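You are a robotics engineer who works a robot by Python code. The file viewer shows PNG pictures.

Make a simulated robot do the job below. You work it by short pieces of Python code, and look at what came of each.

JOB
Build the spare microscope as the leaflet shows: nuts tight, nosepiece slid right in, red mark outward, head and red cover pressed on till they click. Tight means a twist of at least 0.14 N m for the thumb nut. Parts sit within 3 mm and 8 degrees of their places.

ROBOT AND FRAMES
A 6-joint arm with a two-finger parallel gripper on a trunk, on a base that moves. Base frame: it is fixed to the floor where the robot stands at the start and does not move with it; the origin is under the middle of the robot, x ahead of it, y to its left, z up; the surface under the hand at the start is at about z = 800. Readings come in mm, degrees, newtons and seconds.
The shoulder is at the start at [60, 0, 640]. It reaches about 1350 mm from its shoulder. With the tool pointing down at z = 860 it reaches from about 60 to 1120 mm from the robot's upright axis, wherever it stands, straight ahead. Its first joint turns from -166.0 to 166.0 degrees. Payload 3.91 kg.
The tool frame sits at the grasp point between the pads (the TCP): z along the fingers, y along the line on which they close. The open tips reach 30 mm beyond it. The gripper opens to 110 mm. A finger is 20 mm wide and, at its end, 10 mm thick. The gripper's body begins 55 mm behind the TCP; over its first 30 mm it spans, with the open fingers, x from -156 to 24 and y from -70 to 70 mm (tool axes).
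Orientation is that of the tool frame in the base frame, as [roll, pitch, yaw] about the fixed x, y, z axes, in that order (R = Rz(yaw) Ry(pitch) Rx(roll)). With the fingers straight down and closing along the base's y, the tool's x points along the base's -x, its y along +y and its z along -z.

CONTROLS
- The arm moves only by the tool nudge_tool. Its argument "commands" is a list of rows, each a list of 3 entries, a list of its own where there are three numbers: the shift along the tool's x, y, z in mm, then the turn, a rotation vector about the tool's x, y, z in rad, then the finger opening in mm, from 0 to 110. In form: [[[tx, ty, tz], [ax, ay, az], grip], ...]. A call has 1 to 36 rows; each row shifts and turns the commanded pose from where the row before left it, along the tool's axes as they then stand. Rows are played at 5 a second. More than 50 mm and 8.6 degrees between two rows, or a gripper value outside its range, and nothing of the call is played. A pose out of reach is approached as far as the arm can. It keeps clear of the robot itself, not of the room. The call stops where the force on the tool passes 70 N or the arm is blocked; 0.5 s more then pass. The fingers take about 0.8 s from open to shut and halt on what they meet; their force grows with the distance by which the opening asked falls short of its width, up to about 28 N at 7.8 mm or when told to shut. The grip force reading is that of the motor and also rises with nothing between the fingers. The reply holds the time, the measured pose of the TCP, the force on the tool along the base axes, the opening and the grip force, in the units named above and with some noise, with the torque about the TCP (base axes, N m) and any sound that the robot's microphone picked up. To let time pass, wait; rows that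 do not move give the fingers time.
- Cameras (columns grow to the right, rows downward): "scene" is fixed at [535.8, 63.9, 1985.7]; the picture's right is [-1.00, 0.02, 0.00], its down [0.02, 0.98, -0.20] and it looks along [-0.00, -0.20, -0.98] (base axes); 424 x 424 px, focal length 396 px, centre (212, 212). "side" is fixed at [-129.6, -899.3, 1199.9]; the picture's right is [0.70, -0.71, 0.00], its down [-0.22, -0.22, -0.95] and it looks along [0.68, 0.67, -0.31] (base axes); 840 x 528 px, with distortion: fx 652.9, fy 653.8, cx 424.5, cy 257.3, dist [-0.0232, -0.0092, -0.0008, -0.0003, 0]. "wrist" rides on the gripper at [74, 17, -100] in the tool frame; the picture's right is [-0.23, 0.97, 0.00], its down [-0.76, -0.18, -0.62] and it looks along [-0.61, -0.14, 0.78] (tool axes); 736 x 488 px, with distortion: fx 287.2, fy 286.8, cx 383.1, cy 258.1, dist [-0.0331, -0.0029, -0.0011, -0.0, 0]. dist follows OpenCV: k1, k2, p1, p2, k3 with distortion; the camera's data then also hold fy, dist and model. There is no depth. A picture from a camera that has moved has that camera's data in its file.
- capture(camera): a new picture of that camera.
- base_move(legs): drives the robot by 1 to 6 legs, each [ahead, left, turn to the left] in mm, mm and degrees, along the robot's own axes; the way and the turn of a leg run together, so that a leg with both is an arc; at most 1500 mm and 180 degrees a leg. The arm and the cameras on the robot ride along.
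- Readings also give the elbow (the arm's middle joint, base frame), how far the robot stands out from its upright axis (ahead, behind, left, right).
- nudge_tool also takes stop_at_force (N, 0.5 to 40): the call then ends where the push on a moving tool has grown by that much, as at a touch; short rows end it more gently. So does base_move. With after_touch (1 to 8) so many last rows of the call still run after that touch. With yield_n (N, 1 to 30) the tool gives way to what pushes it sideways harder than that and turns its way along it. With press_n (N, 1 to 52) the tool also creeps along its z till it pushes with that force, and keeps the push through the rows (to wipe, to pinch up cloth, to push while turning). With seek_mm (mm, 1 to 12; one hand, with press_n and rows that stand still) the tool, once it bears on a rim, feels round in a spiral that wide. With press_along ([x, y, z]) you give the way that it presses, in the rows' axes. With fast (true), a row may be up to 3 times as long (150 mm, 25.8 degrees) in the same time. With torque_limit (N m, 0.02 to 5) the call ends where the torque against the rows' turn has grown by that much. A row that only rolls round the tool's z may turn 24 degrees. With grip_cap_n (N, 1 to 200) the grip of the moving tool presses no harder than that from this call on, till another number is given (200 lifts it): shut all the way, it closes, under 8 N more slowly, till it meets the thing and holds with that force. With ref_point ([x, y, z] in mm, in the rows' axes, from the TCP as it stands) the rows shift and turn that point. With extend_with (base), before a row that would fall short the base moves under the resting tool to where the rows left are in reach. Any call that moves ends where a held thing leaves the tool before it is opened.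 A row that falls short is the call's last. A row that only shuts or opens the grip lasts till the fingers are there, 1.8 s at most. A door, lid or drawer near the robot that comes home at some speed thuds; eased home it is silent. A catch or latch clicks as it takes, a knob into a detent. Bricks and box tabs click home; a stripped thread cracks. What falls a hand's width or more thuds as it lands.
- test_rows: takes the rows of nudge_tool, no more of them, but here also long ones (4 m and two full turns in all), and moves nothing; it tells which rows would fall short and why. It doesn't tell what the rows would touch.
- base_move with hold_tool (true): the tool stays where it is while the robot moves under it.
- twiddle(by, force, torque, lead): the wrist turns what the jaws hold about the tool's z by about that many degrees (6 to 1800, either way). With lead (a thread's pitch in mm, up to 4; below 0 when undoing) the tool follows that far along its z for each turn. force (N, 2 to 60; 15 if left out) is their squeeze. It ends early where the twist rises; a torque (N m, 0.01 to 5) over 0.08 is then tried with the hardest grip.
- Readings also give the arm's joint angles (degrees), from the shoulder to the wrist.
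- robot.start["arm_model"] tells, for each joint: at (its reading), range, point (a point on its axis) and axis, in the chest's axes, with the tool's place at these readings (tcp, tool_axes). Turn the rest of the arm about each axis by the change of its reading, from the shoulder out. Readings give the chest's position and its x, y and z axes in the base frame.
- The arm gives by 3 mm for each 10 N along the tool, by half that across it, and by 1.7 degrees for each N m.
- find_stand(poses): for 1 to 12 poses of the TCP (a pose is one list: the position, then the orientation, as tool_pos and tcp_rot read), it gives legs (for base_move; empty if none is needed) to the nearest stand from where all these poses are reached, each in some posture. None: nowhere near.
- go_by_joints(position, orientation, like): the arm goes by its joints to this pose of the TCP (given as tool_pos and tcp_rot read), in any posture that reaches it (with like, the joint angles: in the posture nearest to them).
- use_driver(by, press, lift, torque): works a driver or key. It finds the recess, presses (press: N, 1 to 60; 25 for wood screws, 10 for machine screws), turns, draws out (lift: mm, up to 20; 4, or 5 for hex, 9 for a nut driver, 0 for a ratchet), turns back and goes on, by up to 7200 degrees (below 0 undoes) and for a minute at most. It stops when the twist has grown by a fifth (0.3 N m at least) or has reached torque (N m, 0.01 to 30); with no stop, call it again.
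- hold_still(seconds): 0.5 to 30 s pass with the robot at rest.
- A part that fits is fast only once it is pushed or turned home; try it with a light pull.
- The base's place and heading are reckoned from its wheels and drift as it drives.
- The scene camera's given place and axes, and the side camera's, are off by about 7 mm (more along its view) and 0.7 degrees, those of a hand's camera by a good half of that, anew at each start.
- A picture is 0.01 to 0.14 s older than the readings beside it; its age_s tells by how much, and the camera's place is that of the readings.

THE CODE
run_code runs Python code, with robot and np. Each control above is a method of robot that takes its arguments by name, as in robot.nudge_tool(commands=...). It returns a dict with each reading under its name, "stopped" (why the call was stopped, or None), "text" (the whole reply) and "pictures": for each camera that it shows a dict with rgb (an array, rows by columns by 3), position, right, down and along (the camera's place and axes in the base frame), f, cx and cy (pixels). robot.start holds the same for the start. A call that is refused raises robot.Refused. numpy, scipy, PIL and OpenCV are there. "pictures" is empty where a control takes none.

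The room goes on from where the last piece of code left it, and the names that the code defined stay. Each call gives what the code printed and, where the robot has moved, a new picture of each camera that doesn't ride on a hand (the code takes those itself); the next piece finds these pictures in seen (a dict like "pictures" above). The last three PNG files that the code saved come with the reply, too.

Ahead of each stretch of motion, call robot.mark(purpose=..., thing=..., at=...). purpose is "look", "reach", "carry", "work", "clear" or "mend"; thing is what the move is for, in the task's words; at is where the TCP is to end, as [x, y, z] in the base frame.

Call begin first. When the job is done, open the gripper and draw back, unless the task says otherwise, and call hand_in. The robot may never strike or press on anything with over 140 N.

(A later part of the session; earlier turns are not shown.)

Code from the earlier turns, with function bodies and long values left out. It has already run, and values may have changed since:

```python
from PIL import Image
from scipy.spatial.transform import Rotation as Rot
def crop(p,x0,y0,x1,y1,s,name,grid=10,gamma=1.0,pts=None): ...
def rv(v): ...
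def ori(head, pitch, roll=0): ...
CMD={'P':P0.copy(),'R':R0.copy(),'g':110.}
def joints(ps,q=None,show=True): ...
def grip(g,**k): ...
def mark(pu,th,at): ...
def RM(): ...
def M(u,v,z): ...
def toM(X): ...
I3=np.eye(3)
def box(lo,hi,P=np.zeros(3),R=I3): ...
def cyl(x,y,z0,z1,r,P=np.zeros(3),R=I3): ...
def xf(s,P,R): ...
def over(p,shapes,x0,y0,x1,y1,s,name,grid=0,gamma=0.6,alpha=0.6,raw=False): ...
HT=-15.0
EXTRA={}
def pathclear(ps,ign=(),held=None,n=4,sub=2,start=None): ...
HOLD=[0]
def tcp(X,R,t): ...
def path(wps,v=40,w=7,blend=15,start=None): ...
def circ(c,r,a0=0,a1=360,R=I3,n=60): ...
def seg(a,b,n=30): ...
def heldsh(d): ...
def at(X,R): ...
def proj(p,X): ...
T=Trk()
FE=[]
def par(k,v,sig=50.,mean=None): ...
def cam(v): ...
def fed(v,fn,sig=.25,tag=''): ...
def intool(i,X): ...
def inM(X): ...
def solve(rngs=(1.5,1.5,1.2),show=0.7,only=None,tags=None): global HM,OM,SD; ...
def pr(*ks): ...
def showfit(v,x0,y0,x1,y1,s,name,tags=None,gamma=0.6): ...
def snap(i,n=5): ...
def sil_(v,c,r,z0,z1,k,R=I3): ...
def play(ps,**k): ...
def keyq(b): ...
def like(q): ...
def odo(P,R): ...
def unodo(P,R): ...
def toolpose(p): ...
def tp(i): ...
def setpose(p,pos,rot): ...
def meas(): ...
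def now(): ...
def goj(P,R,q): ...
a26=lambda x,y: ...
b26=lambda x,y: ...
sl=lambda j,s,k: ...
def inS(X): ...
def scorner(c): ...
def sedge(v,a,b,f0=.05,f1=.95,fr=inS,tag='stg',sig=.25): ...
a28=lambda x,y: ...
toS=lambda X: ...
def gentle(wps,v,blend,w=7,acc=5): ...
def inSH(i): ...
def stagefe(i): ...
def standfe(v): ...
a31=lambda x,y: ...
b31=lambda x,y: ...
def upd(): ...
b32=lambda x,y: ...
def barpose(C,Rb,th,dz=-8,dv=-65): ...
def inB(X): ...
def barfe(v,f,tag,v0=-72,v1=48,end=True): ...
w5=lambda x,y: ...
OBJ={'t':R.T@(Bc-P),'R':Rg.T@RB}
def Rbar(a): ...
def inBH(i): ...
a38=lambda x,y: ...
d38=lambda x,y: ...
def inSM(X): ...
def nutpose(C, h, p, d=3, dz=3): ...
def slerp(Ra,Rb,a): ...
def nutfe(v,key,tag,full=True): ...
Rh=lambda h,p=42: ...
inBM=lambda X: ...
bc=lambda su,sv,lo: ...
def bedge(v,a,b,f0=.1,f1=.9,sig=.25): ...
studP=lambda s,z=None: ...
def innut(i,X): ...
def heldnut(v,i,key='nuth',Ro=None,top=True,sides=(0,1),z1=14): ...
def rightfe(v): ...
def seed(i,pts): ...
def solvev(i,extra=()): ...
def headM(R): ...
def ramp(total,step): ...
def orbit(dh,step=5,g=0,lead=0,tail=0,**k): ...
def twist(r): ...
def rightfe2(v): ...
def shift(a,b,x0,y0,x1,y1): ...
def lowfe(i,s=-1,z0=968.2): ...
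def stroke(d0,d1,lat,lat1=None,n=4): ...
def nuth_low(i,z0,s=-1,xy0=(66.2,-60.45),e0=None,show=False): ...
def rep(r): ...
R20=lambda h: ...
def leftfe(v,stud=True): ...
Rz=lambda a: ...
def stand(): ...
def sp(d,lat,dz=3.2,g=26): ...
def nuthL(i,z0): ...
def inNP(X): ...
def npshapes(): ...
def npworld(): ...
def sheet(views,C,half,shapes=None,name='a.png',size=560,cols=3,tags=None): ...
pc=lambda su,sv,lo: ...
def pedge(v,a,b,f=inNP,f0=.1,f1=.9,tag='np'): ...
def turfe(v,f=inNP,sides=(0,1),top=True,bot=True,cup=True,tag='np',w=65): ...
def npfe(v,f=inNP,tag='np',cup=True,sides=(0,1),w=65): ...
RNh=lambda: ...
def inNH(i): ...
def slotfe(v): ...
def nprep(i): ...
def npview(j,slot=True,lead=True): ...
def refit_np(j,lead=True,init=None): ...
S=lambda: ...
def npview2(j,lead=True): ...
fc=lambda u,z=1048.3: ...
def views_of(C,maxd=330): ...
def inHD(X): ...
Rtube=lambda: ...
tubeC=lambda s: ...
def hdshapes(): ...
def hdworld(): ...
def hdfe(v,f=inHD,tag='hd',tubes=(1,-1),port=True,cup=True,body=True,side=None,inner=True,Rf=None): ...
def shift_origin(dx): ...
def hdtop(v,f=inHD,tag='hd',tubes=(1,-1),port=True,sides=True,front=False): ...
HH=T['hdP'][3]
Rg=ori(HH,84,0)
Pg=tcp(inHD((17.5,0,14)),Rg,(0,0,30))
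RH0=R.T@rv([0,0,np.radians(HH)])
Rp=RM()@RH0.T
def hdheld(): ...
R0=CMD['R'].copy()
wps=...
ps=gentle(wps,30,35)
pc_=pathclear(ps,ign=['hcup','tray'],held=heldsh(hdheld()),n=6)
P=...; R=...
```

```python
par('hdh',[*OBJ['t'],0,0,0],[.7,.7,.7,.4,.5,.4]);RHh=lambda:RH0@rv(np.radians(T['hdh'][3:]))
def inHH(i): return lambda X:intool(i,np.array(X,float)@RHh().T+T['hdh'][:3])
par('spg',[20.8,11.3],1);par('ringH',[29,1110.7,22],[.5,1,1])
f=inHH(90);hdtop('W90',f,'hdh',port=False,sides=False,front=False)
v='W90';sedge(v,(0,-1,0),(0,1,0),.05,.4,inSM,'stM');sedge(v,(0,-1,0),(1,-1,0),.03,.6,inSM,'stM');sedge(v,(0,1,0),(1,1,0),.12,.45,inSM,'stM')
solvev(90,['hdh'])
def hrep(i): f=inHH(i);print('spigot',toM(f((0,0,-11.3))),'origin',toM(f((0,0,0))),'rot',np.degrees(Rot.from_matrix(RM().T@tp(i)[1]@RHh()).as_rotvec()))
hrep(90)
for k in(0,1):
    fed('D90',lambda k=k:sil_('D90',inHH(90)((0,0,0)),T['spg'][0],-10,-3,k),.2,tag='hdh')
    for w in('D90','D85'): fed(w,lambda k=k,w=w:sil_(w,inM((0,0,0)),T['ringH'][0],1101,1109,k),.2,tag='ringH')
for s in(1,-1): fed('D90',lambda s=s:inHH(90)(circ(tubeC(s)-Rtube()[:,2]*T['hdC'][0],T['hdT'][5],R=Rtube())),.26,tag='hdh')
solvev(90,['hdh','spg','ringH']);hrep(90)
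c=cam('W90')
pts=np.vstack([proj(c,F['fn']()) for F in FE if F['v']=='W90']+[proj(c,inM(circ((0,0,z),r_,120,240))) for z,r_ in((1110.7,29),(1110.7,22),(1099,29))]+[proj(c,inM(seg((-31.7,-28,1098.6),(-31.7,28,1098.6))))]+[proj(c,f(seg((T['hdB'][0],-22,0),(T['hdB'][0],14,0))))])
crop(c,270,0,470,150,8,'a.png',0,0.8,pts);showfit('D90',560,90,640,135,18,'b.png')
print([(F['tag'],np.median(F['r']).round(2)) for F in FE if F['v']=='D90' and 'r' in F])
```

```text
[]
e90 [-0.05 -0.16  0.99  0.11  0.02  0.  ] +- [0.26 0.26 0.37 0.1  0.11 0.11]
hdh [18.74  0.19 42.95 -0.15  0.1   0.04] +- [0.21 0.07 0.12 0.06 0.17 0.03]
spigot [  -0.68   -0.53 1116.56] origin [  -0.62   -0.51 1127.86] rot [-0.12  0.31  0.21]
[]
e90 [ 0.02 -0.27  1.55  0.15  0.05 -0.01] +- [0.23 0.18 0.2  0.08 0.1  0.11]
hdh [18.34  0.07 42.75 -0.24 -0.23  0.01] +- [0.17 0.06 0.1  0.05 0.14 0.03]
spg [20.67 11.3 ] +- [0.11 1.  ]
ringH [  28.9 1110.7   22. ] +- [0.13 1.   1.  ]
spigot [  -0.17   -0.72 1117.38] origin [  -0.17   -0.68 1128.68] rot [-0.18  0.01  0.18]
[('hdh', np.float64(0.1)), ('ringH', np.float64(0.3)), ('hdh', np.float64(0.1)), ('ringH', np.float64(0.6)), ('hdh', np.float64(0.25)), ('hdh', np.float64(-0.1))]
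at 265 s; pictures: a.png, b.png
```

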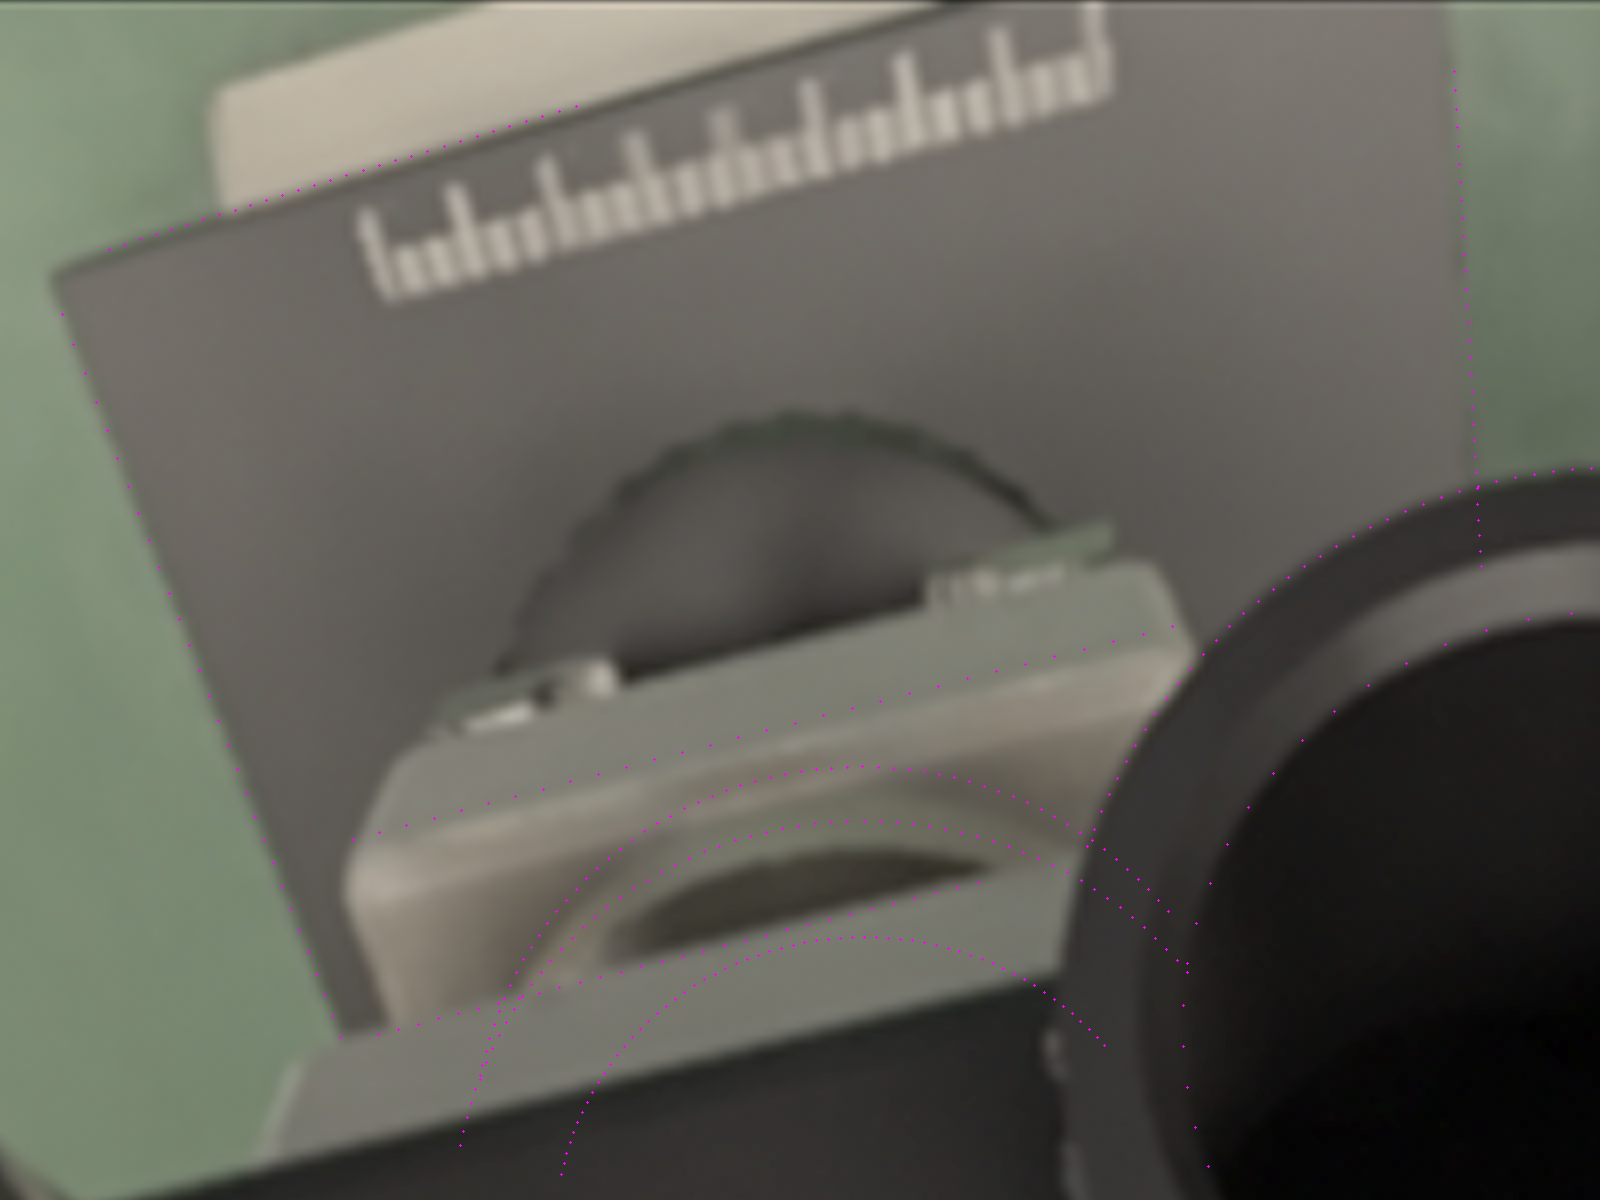

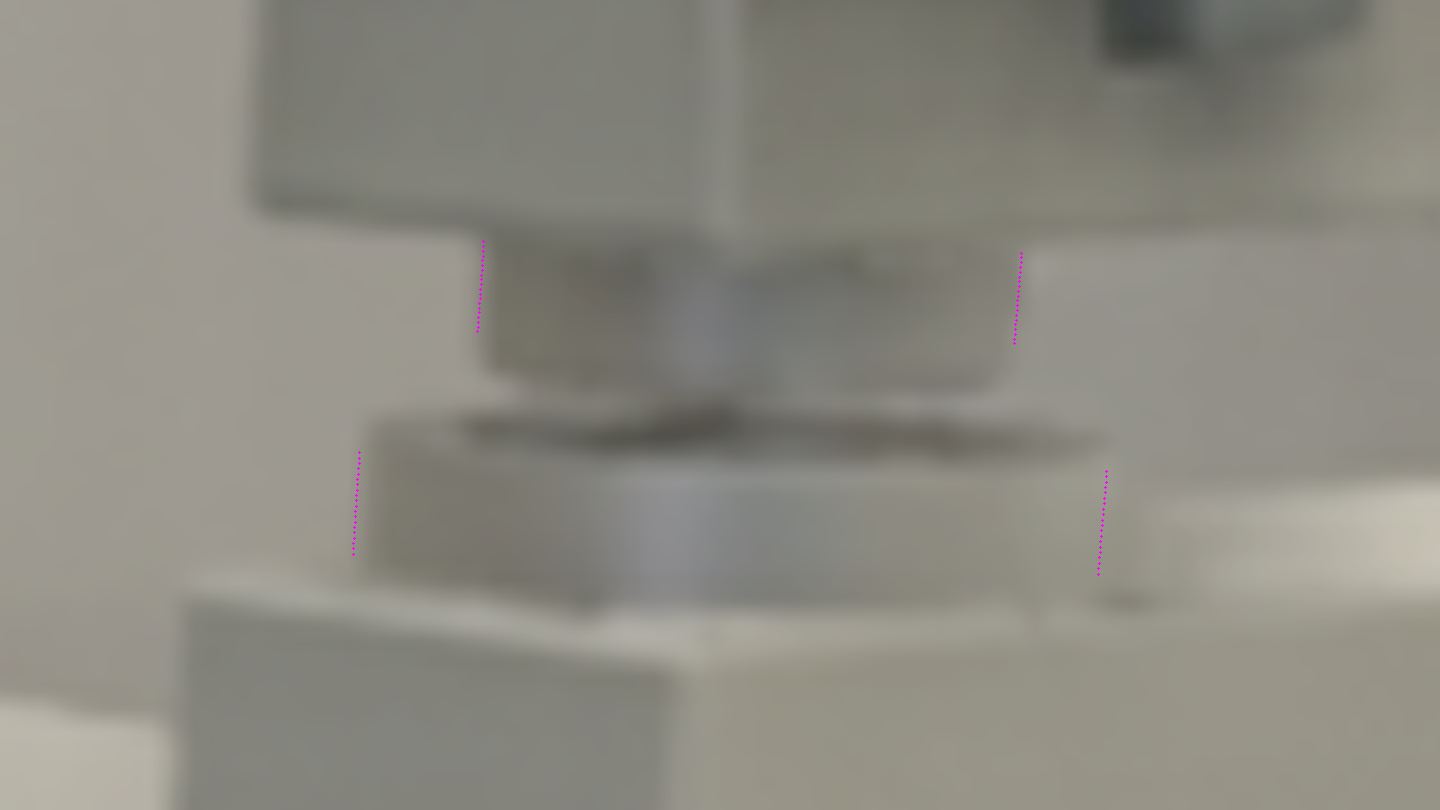

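```python
FE[:]=[F for F in FE if F['tag']!='ringH']
par('rHc',[1.2,-0.3],1.0)
for k in(0,1):
    for w in('D90','D85','D62'): fed(w,lambda k=k,w=w:sil_(w,inM((*T['rHc'],0)),T['ringH'][0],1101,1109,k),.2,tag='ringH')
fed('W90',lambda:inM(circ((*T['rHc'],1110.7),T['ringH'][0]-0.4,152,207)),.3,tag='ringH')
solve((3,2,1.5),only=['rHc','ringH'],tags='ringH');pr('rHc','ringH')
showfit('W90',300,70,440,145,10,'a.png',gamma=0.9)
```

```text
[('D90', 'ringH', 1.4)]
rHc [1.08 0.17] +- [0.12 0.14]
ringH [  28.93 1110.7    22.  ] +- [0.07 1.   1.  ]
at 265 s; pictures: a.png
```

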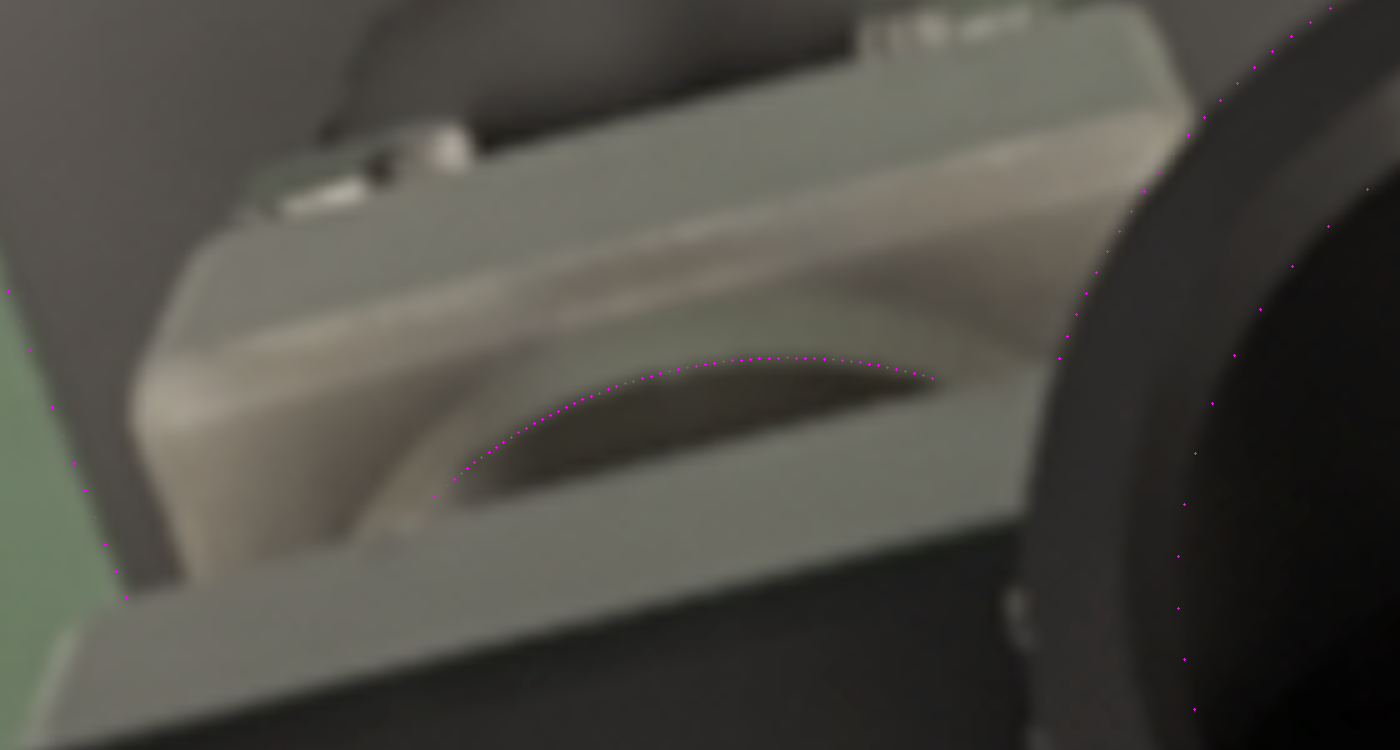

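```python
CMD['P'],CMD['R']=tp(90);OBJ['t']=T['hdh'][:3].copy();OBJ['R']=RHh();Rc=CMD['R'].copy()
zs=[1127,1125,1123,1121,1119,1117,1115,1113,1111.5,1110,1108.5,1107,1105.5]
r=play([(at(M(0.8,0,z),Rc),Rc,0) for z in zs],stop_at_force=10)
print(r['text'][-400:]);print(toM(meas()[0]+meas()[1]@OBJ['t']))
snap(91,4)
Image.fromarray(np.hstack([crop(D90,560,70,650,140,9,None,10,0.7),crop(D91,560,70,650,140,9,None,10,0.7)])).save('a.png')
print(shift(W90,W91,420,60,540,200))
```

```text
t 268.1 pos [743.2, -402.7, 1156.2] rot [-179.9, 5.8, 164.3] F [-8.6, 0.1, -5.5] M [0.06, 0.1, 0.05] open 55.9 gf 28.6
    ['heard: snap', "stopped in row 12: the force on the tool changed by as much as was asked; the commanded pose now lies on the row's line, as far along as the tool got"]
    err [-1.58  1.    6.71] [ 0.14 -0.02 -0.11]
 tool's z of: [150.0, -180.0]
robot x, y, heading: [-105.4, -373.2, 0.1]
stands out: [1008.0, 305.0, 305.0, 305.0]
chest position: [-43.6, -374.6, 639.0]
chest axes: [[1.0, -0.0026, -0.0044], [0.0026, 1.0, 0.0001], [0.0044, -0.0001, 1.0]]
heard: snap
stopped in row 12: the force on the tool changed by as much as was asked; the commanded pose now lies on the row's line, as far along as the tool got
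[  -1.01    0.66 1112.21]
(array([-0.06, -0.52], dtype=float32), 0.993)
at 268 s; pictures: scene, side, a.png
```

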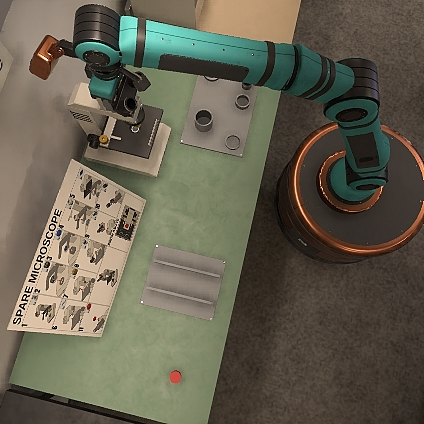

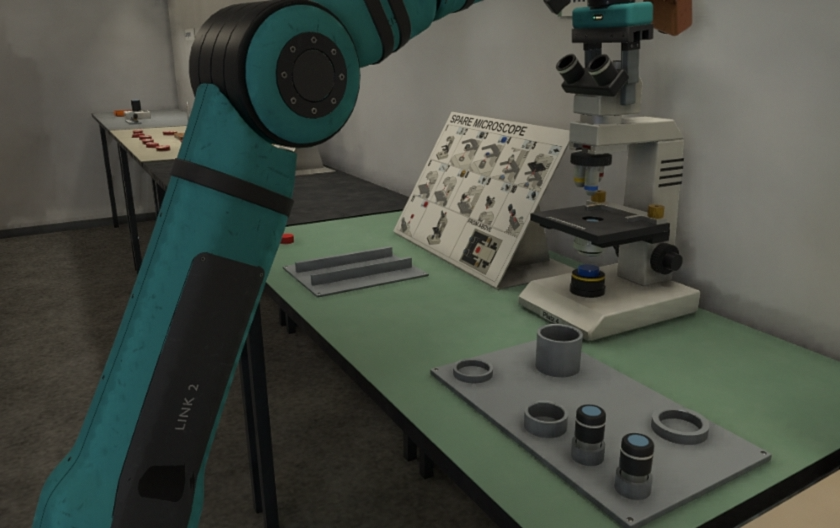

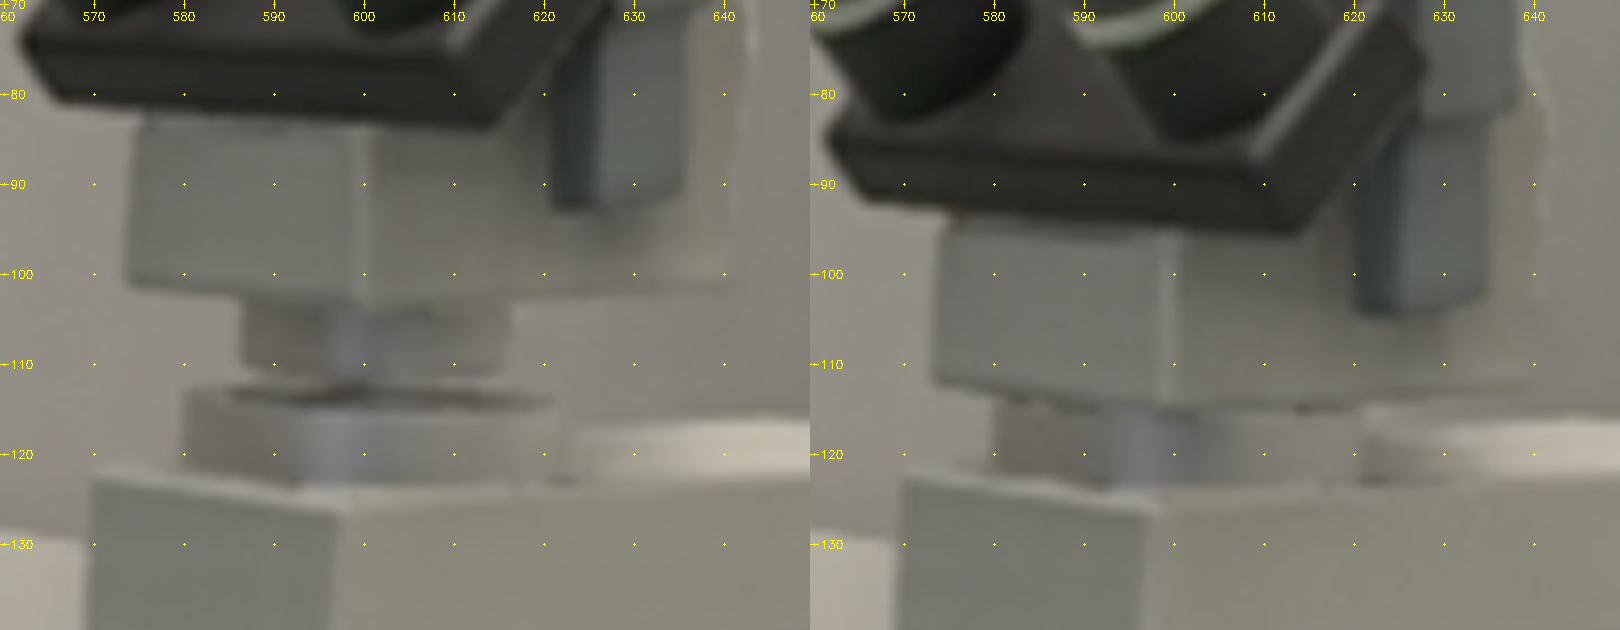

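```python
mark('work','head',CMD['P']+[0,0,2.5])
Pq=CMD['P']+RM()@[-0.9,0,2.5]
r=play([((CMD['P']+Pq)/2,Rc,0),(Pq,Rc,0)])
print(r['text'][-200:])
snap(92,3);print('head shift',shift(D91,D92,556,52,620,100),'stand',shift(D42,D92,640,120,690,180))
```

```text
t 268.8 pos [743.2, -402.7, 1156.3] rot [-179.9, 5.7, 164.3] F [-8.4, -2.6, -13.4] M [0.37, -0.37, 0.12] open 55.9 gf 28.1
    err [-0.71  0.75 -4.09] [ 0.17  0.08 -0.11]
y, heading: [-105.4, -373.2, -0.0]
stands out: [1008.0, 305.0, 305.0, 305.0]
chest position: [-43.3, -374.7, 639.0]
chest axes: [[1.0, -0.0027, -0.0048], [0.0027, 1.0, 0.0003], [0.0048, -0.0003, 1.0]]
head shift (array([0.01, 0.  ], dtype=float32), 1.0) stand (array([0.15, 0.01], dtype=float32), 0.974)
at 269 s; pictures: scene, side
```

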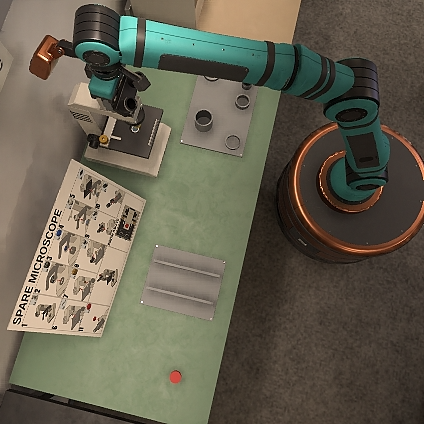

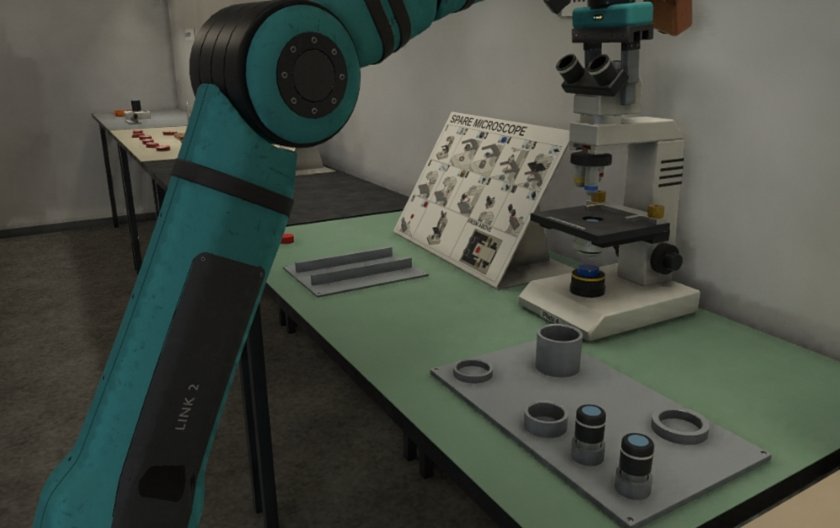

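```python
for k,s in hdheld().items(): EXTRA['H'+k]=xf(s,M(0.3,0,1111),RM())
HOLD[0]=0;CMD['P']=CMD['P']+[0,0,1.0];P0,R0=CMD['P'].copy(),CMD['R'].copy();st=(P0,R0,72)
Re=ori(HT,90,0);Pe=np.array([*T['eyeL'][:2],838+30.]);Ppre=Pe+[0,0,38]
wps=[(P0+[0,0,40],R0,72),(M(20,0,1232),Rh(0,79),72),(M(-10,-120,1232),Rh(0,76),66),(M(-200,-260,1050),Rh(0.5,86),46),(Ppre+[0,0,40],Re,46),(Ppre,Re,46)]
ps=path(wps,42,6.5,18,st)
pc_=pathclear(ps,n=8,start=st,sub=3);print(pc_);joints(ps)
```

```text
[(6.5, 'fin+', 'Hh_blk', 0), (6.5, 'tip+', 'Hh_blk', 0), (6.8, 'fin-', 'Hh_blk', 0), (6.8, 'tip-', 'Hh_blk', 0), (7.5, 'fin-', 'Hh_body', 0), (7.5, 'tip-', 'Hh_body', 0), (7.7, 'tip+', 'Hh_body', 0), (12.3, 'fin+', 'Hh_body', 0)]
n 18 end [ 28.  -8. 116.   0.  72. -13.] min [  2.  -9.  45.  -3.  72. -13.] max [ 28.  23. 116.   1. 105.  14.] step [3. 4. 7. 1. 3. 3.]
at 269 s; pictures: none, as the robot has not moved
```

```python
mark('clear','head',wps[1][0])
r=grip(72)
mark('reach','eyepiece',Pe)
r=play(ps)
snap(93)
crop(W93,0,0,736,488,1.6,'a.png',0,0.7)
eyesh=lambda e:[cyl(e[0],e[1],832.8,861,14.25),cyl(e[0],e[1],809,832.8,11.6)]
over(cam('W93'),eyesh(T['eyeL'])+eyesh(T['eyeR']),190,80,450,260,6,'b.png',0,0.7,0.4,True)
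over(cam('D93'),[EXTRA['H'+k] for k in hdheld()],540,30,680,140,10,'c.png',10,0.7,0.3,True)
```

```text
t 270.1 pos [743.6, -402.9, 1155.9] rot [-179.9, 5.6, 164.3] F [-0.2, -0.7, 0.9] M [0.01, 0.04, 0.0] open 71.8 gf 0.0
    ['mean force: [-1.07, 0.23, -1.67]']
    err [-0.31  0.55 -5.49] [ 0.2   0.17 -0.11]
t 274.9 pos [396.9, -610.1, 901.8] rot [179.8, 0.3, 165.1] F [-0.9, 0.5, 0.6] M [0.02, -0.04, 0.0] open 45.9 gf 0.0
    err [ 1.23  0.51 -3.8 ] [ 0.12 -0.34 -0.13]
at 275 s; pictures: scene, side, a.png, b.png, c.png
```

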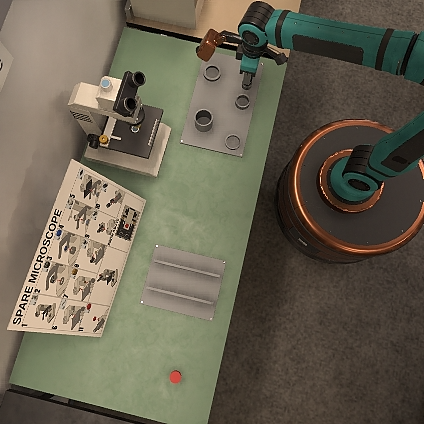

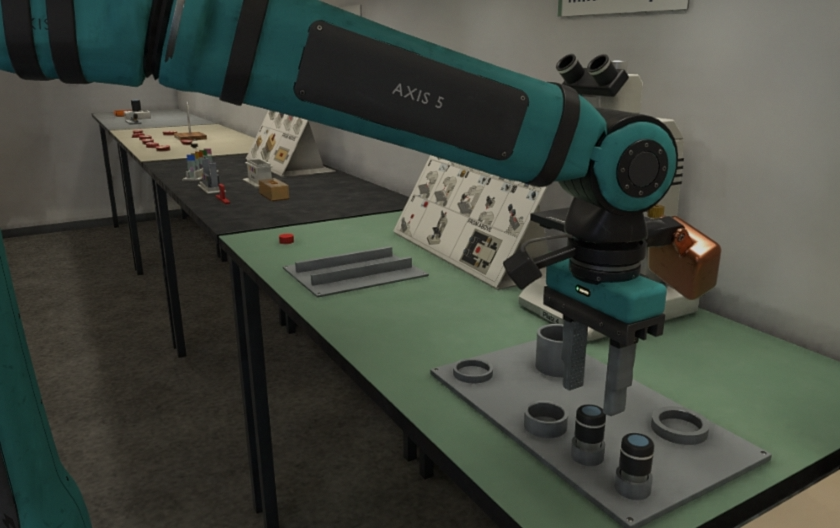

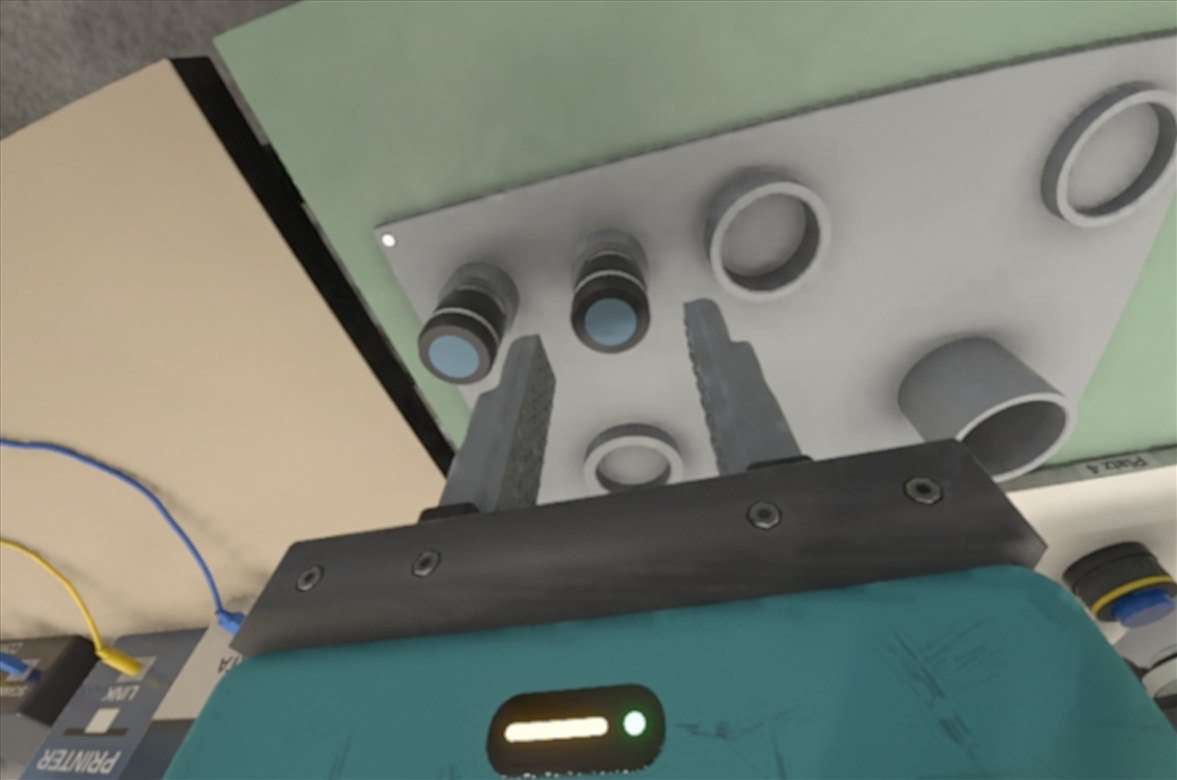

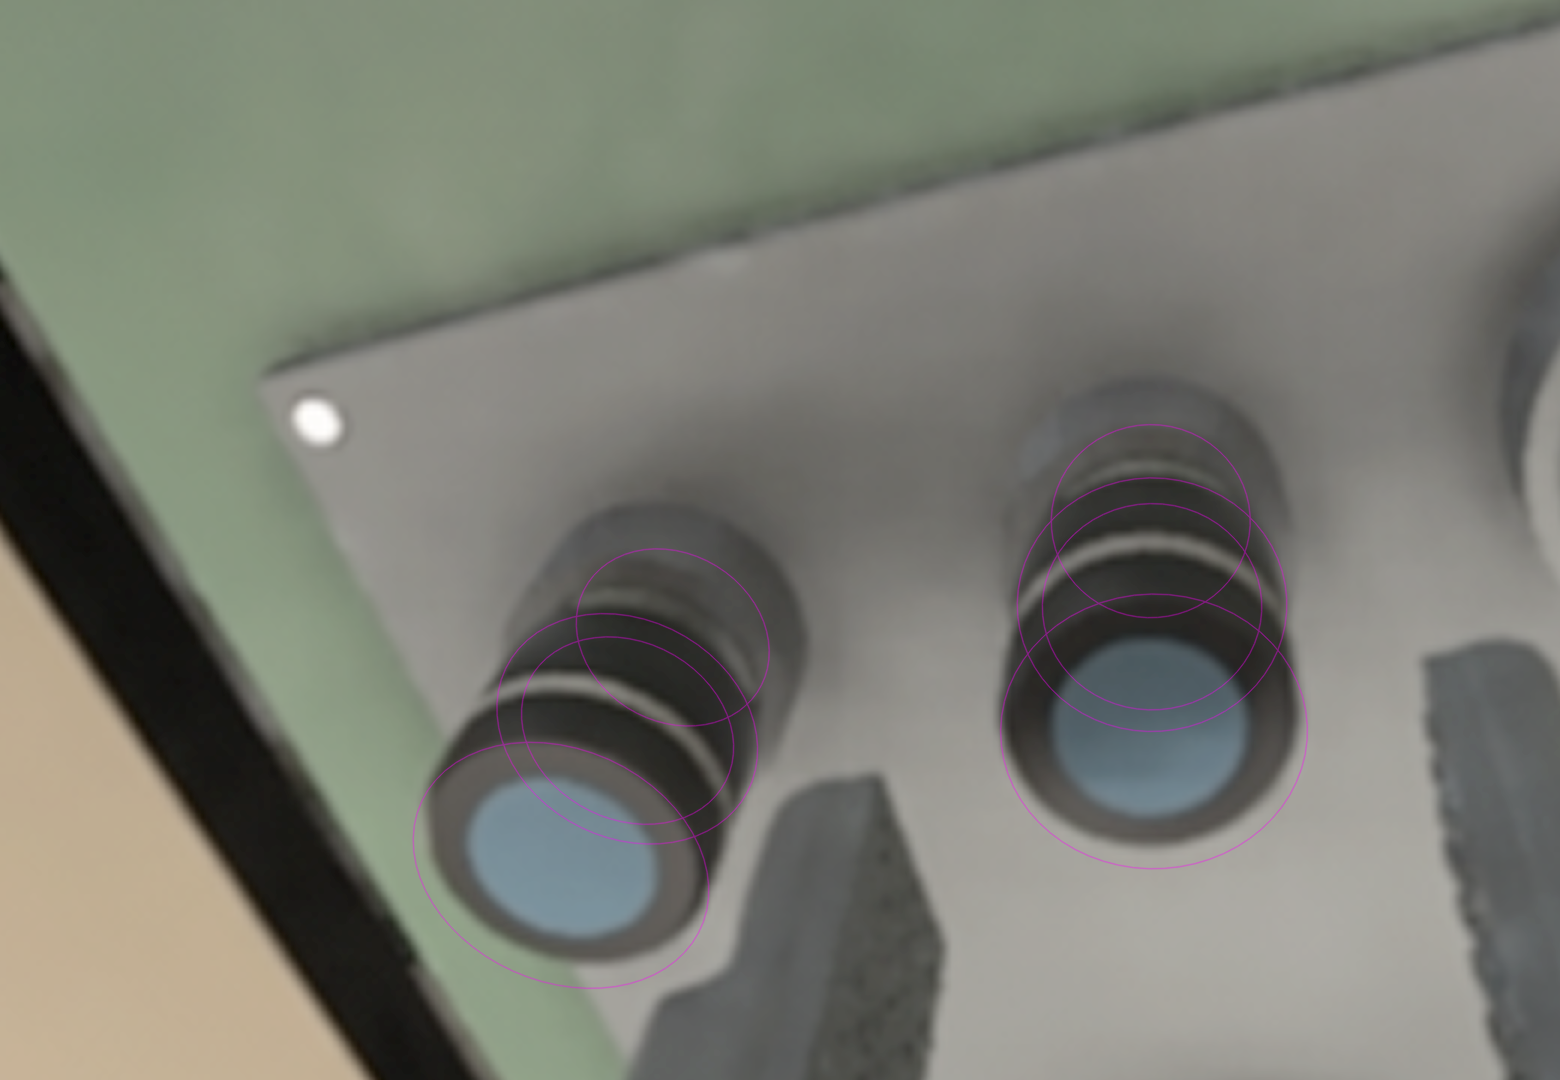

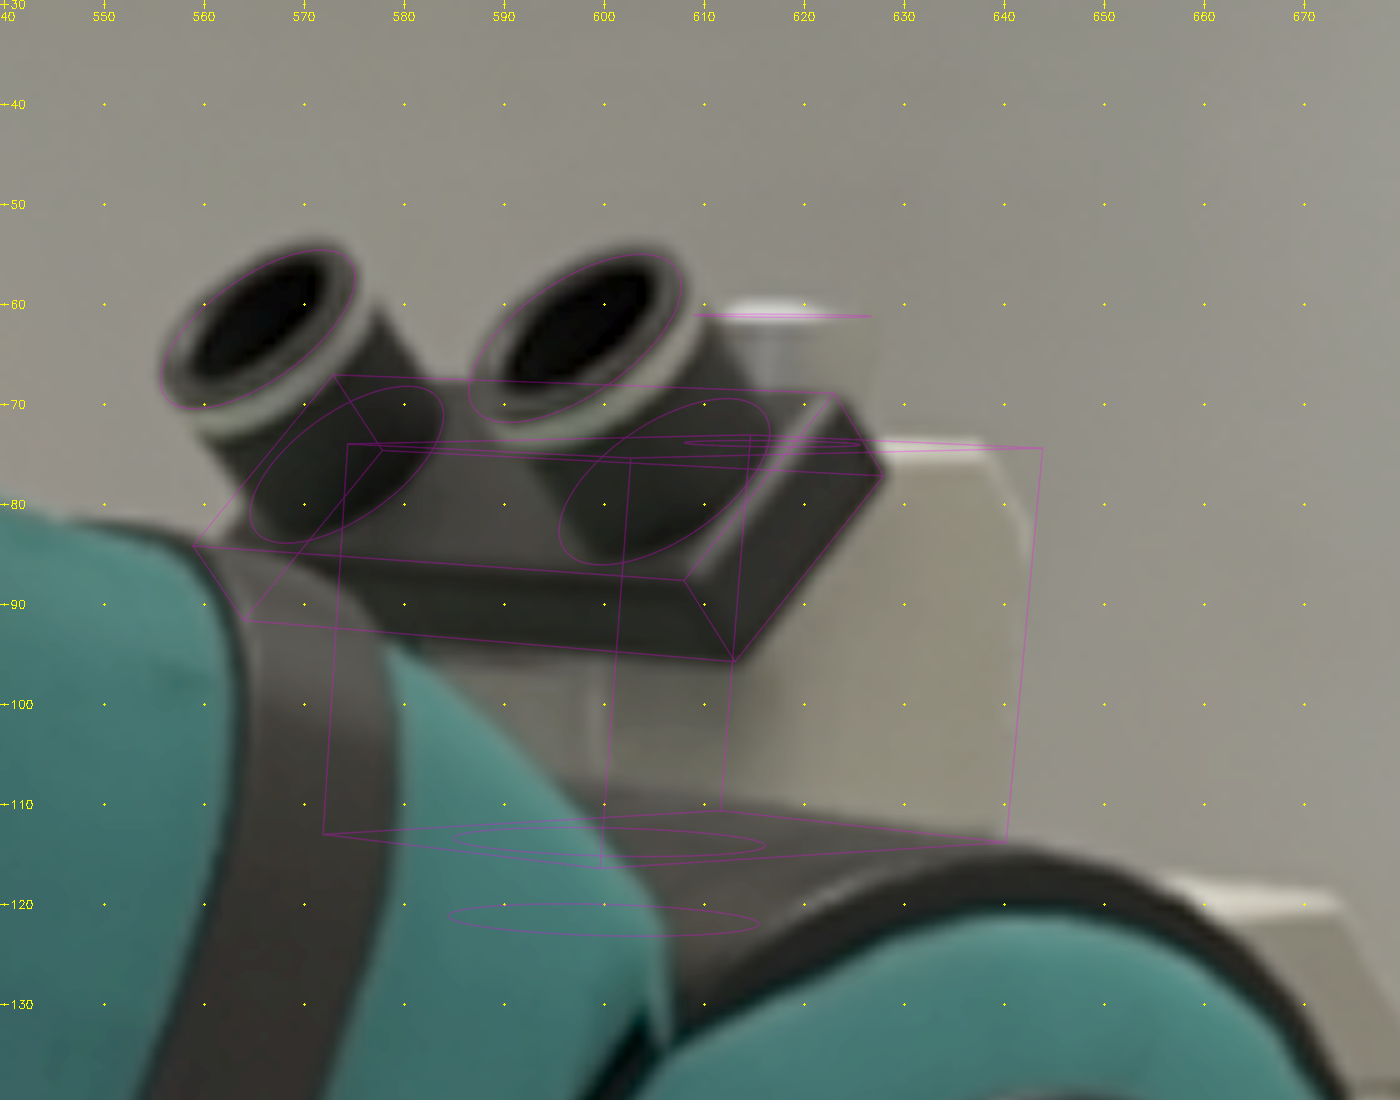

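```python
par('eyD',[9.1,14.25,28.2,12.7,11.5,52],[1,.3,.5,2,.5,2])  # lens r, body r, shoulder depth, band depth, barrel r, length
def eyefe(v,f,tag='eye',Rf=lambda:I3,sides=(0,1),lens=(0,360),shoulder=True):
    d=lambda:T['eyD'];e=Rf().T@(cam(v)['position']-f((0,0,0)));a=np.degrees(np.arctan2(e[1],e[0]))
    if lens: fed(v,lambda:f(circ((0,0,0),d()[0],*lens)),.2,tag=tag)
    for k in sides: fed(v,lambda k=k:sil_(v,f((0,0,0)),d()[1],-11,-5,k,Rf()),tag=tag);fed(v,lambda k=k:sil_(v,f((0,0,0)),d()[1],-26,-16,k,Rf()),tag=tag)
    if shoulder: fed(v,lambda:f(circ((0,0,-d()[2]),d()[1],a-45,a+45)),.3,tag=tag)
fE=lambda key:(lambda X:np.array(X,float)+T[key])
for key in('eyeL','eyeR'):
    for v in('W93','D90'): eyefe(v,fE(key),'eyf')
solve((2.5,2,1.5,1.2),only=['eyeL','eyeR','eyD','e93'],tags=('eyf','eye'));pr('eyeL','eyeR','eyD','e93')
CMD['P'],CMD['R']=tp(93);Pe=np.array([*T['eyeL'][:2],837.5+30.])
r=play(gentle([(Pe,Re,42)],14,10),stop_at_force=6)
snap(94,4);tp(94);T['e94'][:]=T['e93']
for key in('eyeL',): eyefe('W94',fE(key),'eyf')
keep=list(FE);FE[:]=[F for F in FE if F['v']=='W94'];solve((4,3,2,1.5),only=['e94']);FE[:]=keep
P,R=tp(94);print('off',(P-Pe)@RM(),np.degrees(Rot.from_matrix(R@Re.T).as_rotvec())@RM())
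showfit('W94',280,130,490,310,6,'a.png')
```

```text
[]
eyeL [ 392.81 -608.48  860.93] +- [0.04 0.04 0.12]
eyeR [ 377.66 -666.34  860.77] +- [0.05 0.05 0.12]
eyD [ 9.08 14.24 28.06 12.7  11.5  52.  ] +- [0.05 0.03 0.14 2.   0.5  2.  ]
e93 [ 0.36  0.21  1.31 -0.04  0.02  0.06] +- [0.13 0.11 0.25 0.11 0.12 0.1 ]
t 277.1 pos [395.5, -610.0, 866.2] rot [-179.8, -0.4, 165.0] F [-0.6, -0.9, -0.2] M [-0.02, -0.01, 0.02] open 41.7 gf 0.0
    err [-0.2   0.67 -0.9 ] [-0.09  0.44 -0.23]
[]
off [ 0.66  0.26 -0.42] [-0.18  0.33 -0.21]
at 277 s; pictures: scene, side, a.png
```

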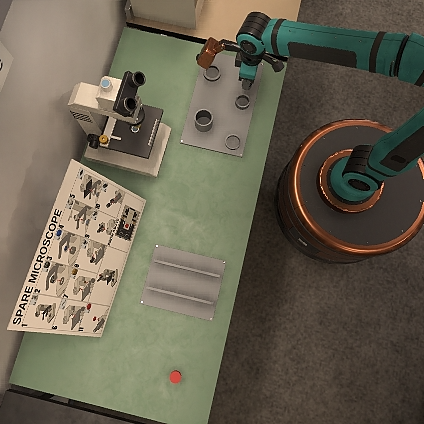

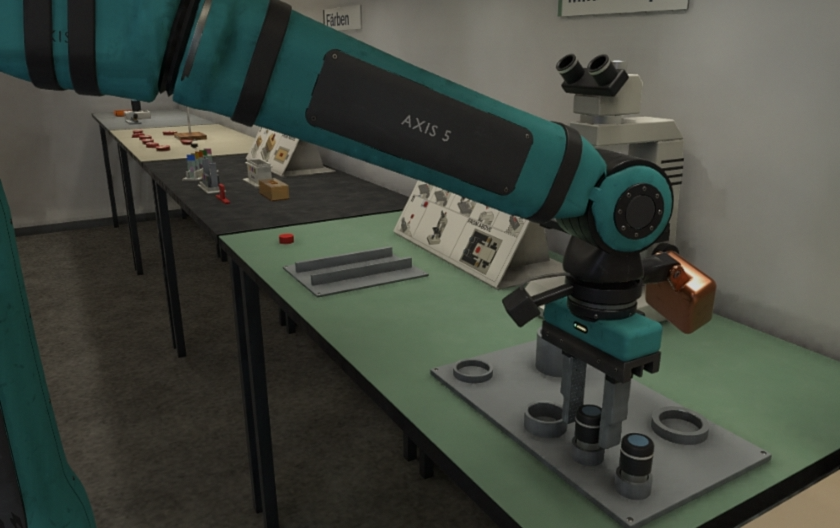

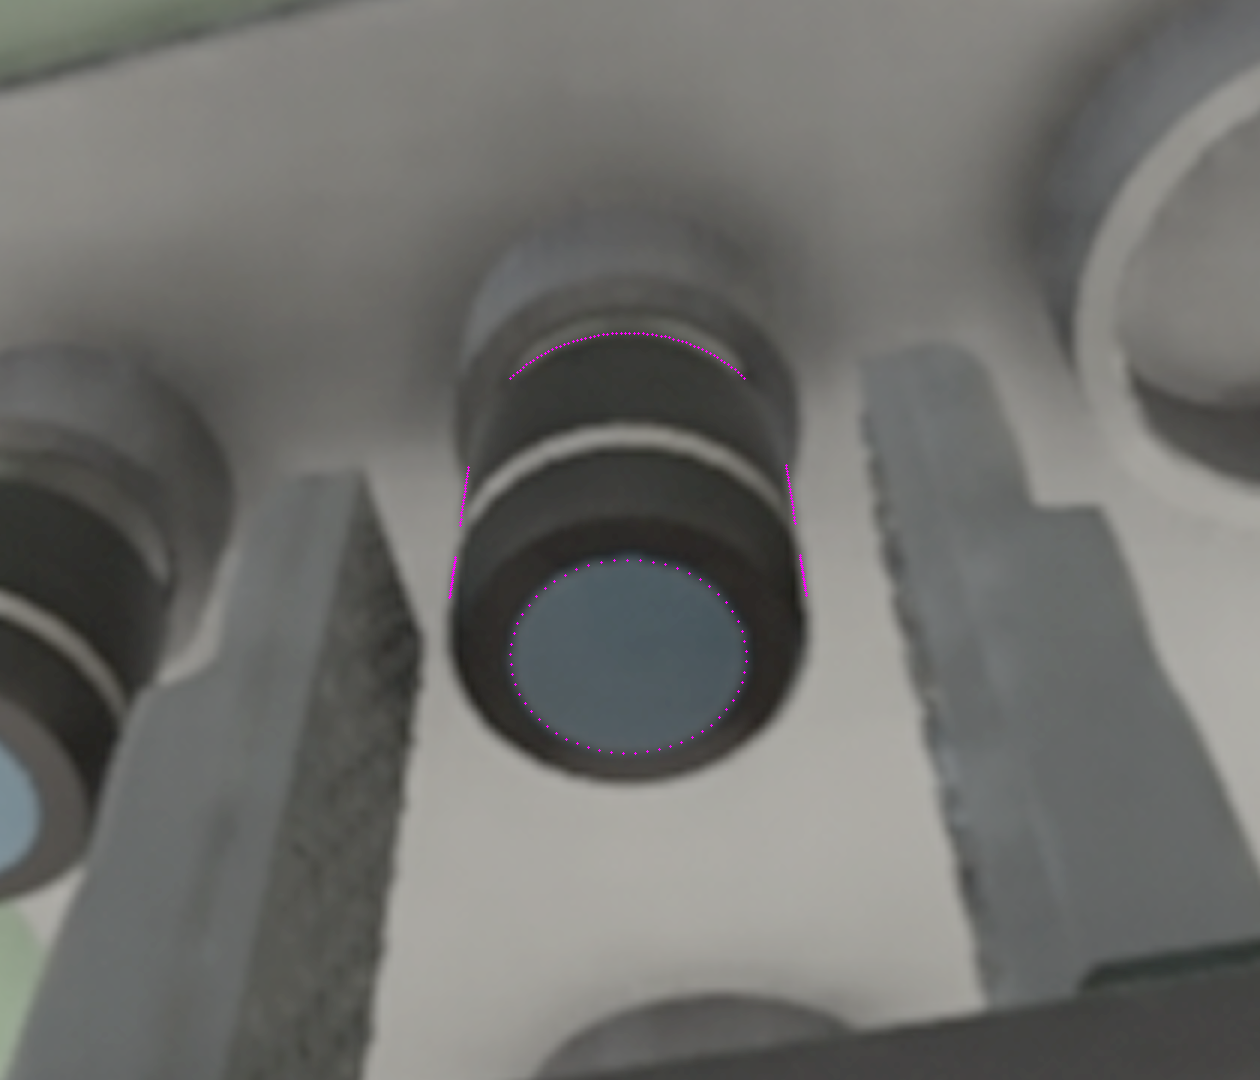

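```python
print(CMD, tp(94))
```

```text
{'P': array([ 392.81, -608.48,  867.5 ]), 'R': array([[-0.97,  0.26,  0.  ],
       [ 0.26,  0.97, -0.  ],
       [-0.  ,  0.  , -1.  ]]), 'g': np.float64(42.0)} (array([ 393.52, -608.42,  867.08]), array([[-0.96,  0.26, -0.01],
       [ 0.26,  0.96, -0.  ],
       [ 0.01, -0.  , -1.  ]]))
at 277 s; pictures: none, as the robot has not moved
```

```python
CMD['P'],CMD['R']=tp(94)
r=grip(0,grip_cap_n=22)
HOLD[0]=28
snap(95,5)
print(tp(95))
print(r['text'])
eyesh=lambda:{'eb':cyl(0,0,-28.06,0,14.24),'ebar':cyl(0,0,-52,-28.06,11.5)}
sh=[xf(s,T['eyeL'],I3) for s in eyesh().values()]+[xf(s,T['eyeR'],I3) for s in eyesh().values()]
sheet(['W94','W95','D95'],T['eyeL']-[0,0,20],50,sh,'a.png')
```

```text
t 277.9 pos [395.3, -609.9, 865.8] rot [-179.9, -0.4, 165.0] F [-0.7, 0.1, 0.8] M [0.03, 0.01, 0.03] open 27.7 gf 21.0
    ['mean force: [0.19, 0.11, -0.03]']
    err [-1.11  0.7  -0.88] [ 0.09  0.05 -0.02]
(array([ 392.42, -607.67,  866.22]), array([[-0.96,  0.26, -0.01],
       [ 0.26,  0.96, -0.  ],
       [ 0.01, -0.  , -1.  ]]))
t: 277.9
tool_pos: [395.3, -609.9, 865.8]
tcp_rot: [-179.9, -0.4, 165.0]
ft_force: [-0.7, 0.1, 0.8]
mean force: [0.19, 0.11, -0.03]
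moment: [0.03, 0.01, 0.03]
opening: 27.7
gripper_force: 21.0
joint angles: [28.0, -6.9, 0.0, 118.9, -0.3, 68.1, -13.1]
elbow: [-69.7, -363.8, 1232.5]
joints allow a turn about the tool's z of: [180.0, -160.0]
robot x, y, heading: [-105.3, -373.2, 0.1]
stands out: [668.0, 305.0, 305.0, 305.0]
chest position: [-45.6, -374.6, 639.7]
chest axes: [[1.0, -0.0026, -0.0022], [0.0026, 1.0, 0.0007], [0.0022, -0.0007, 1.0]]
at 278 s; pictures: scene, side, a.png
```

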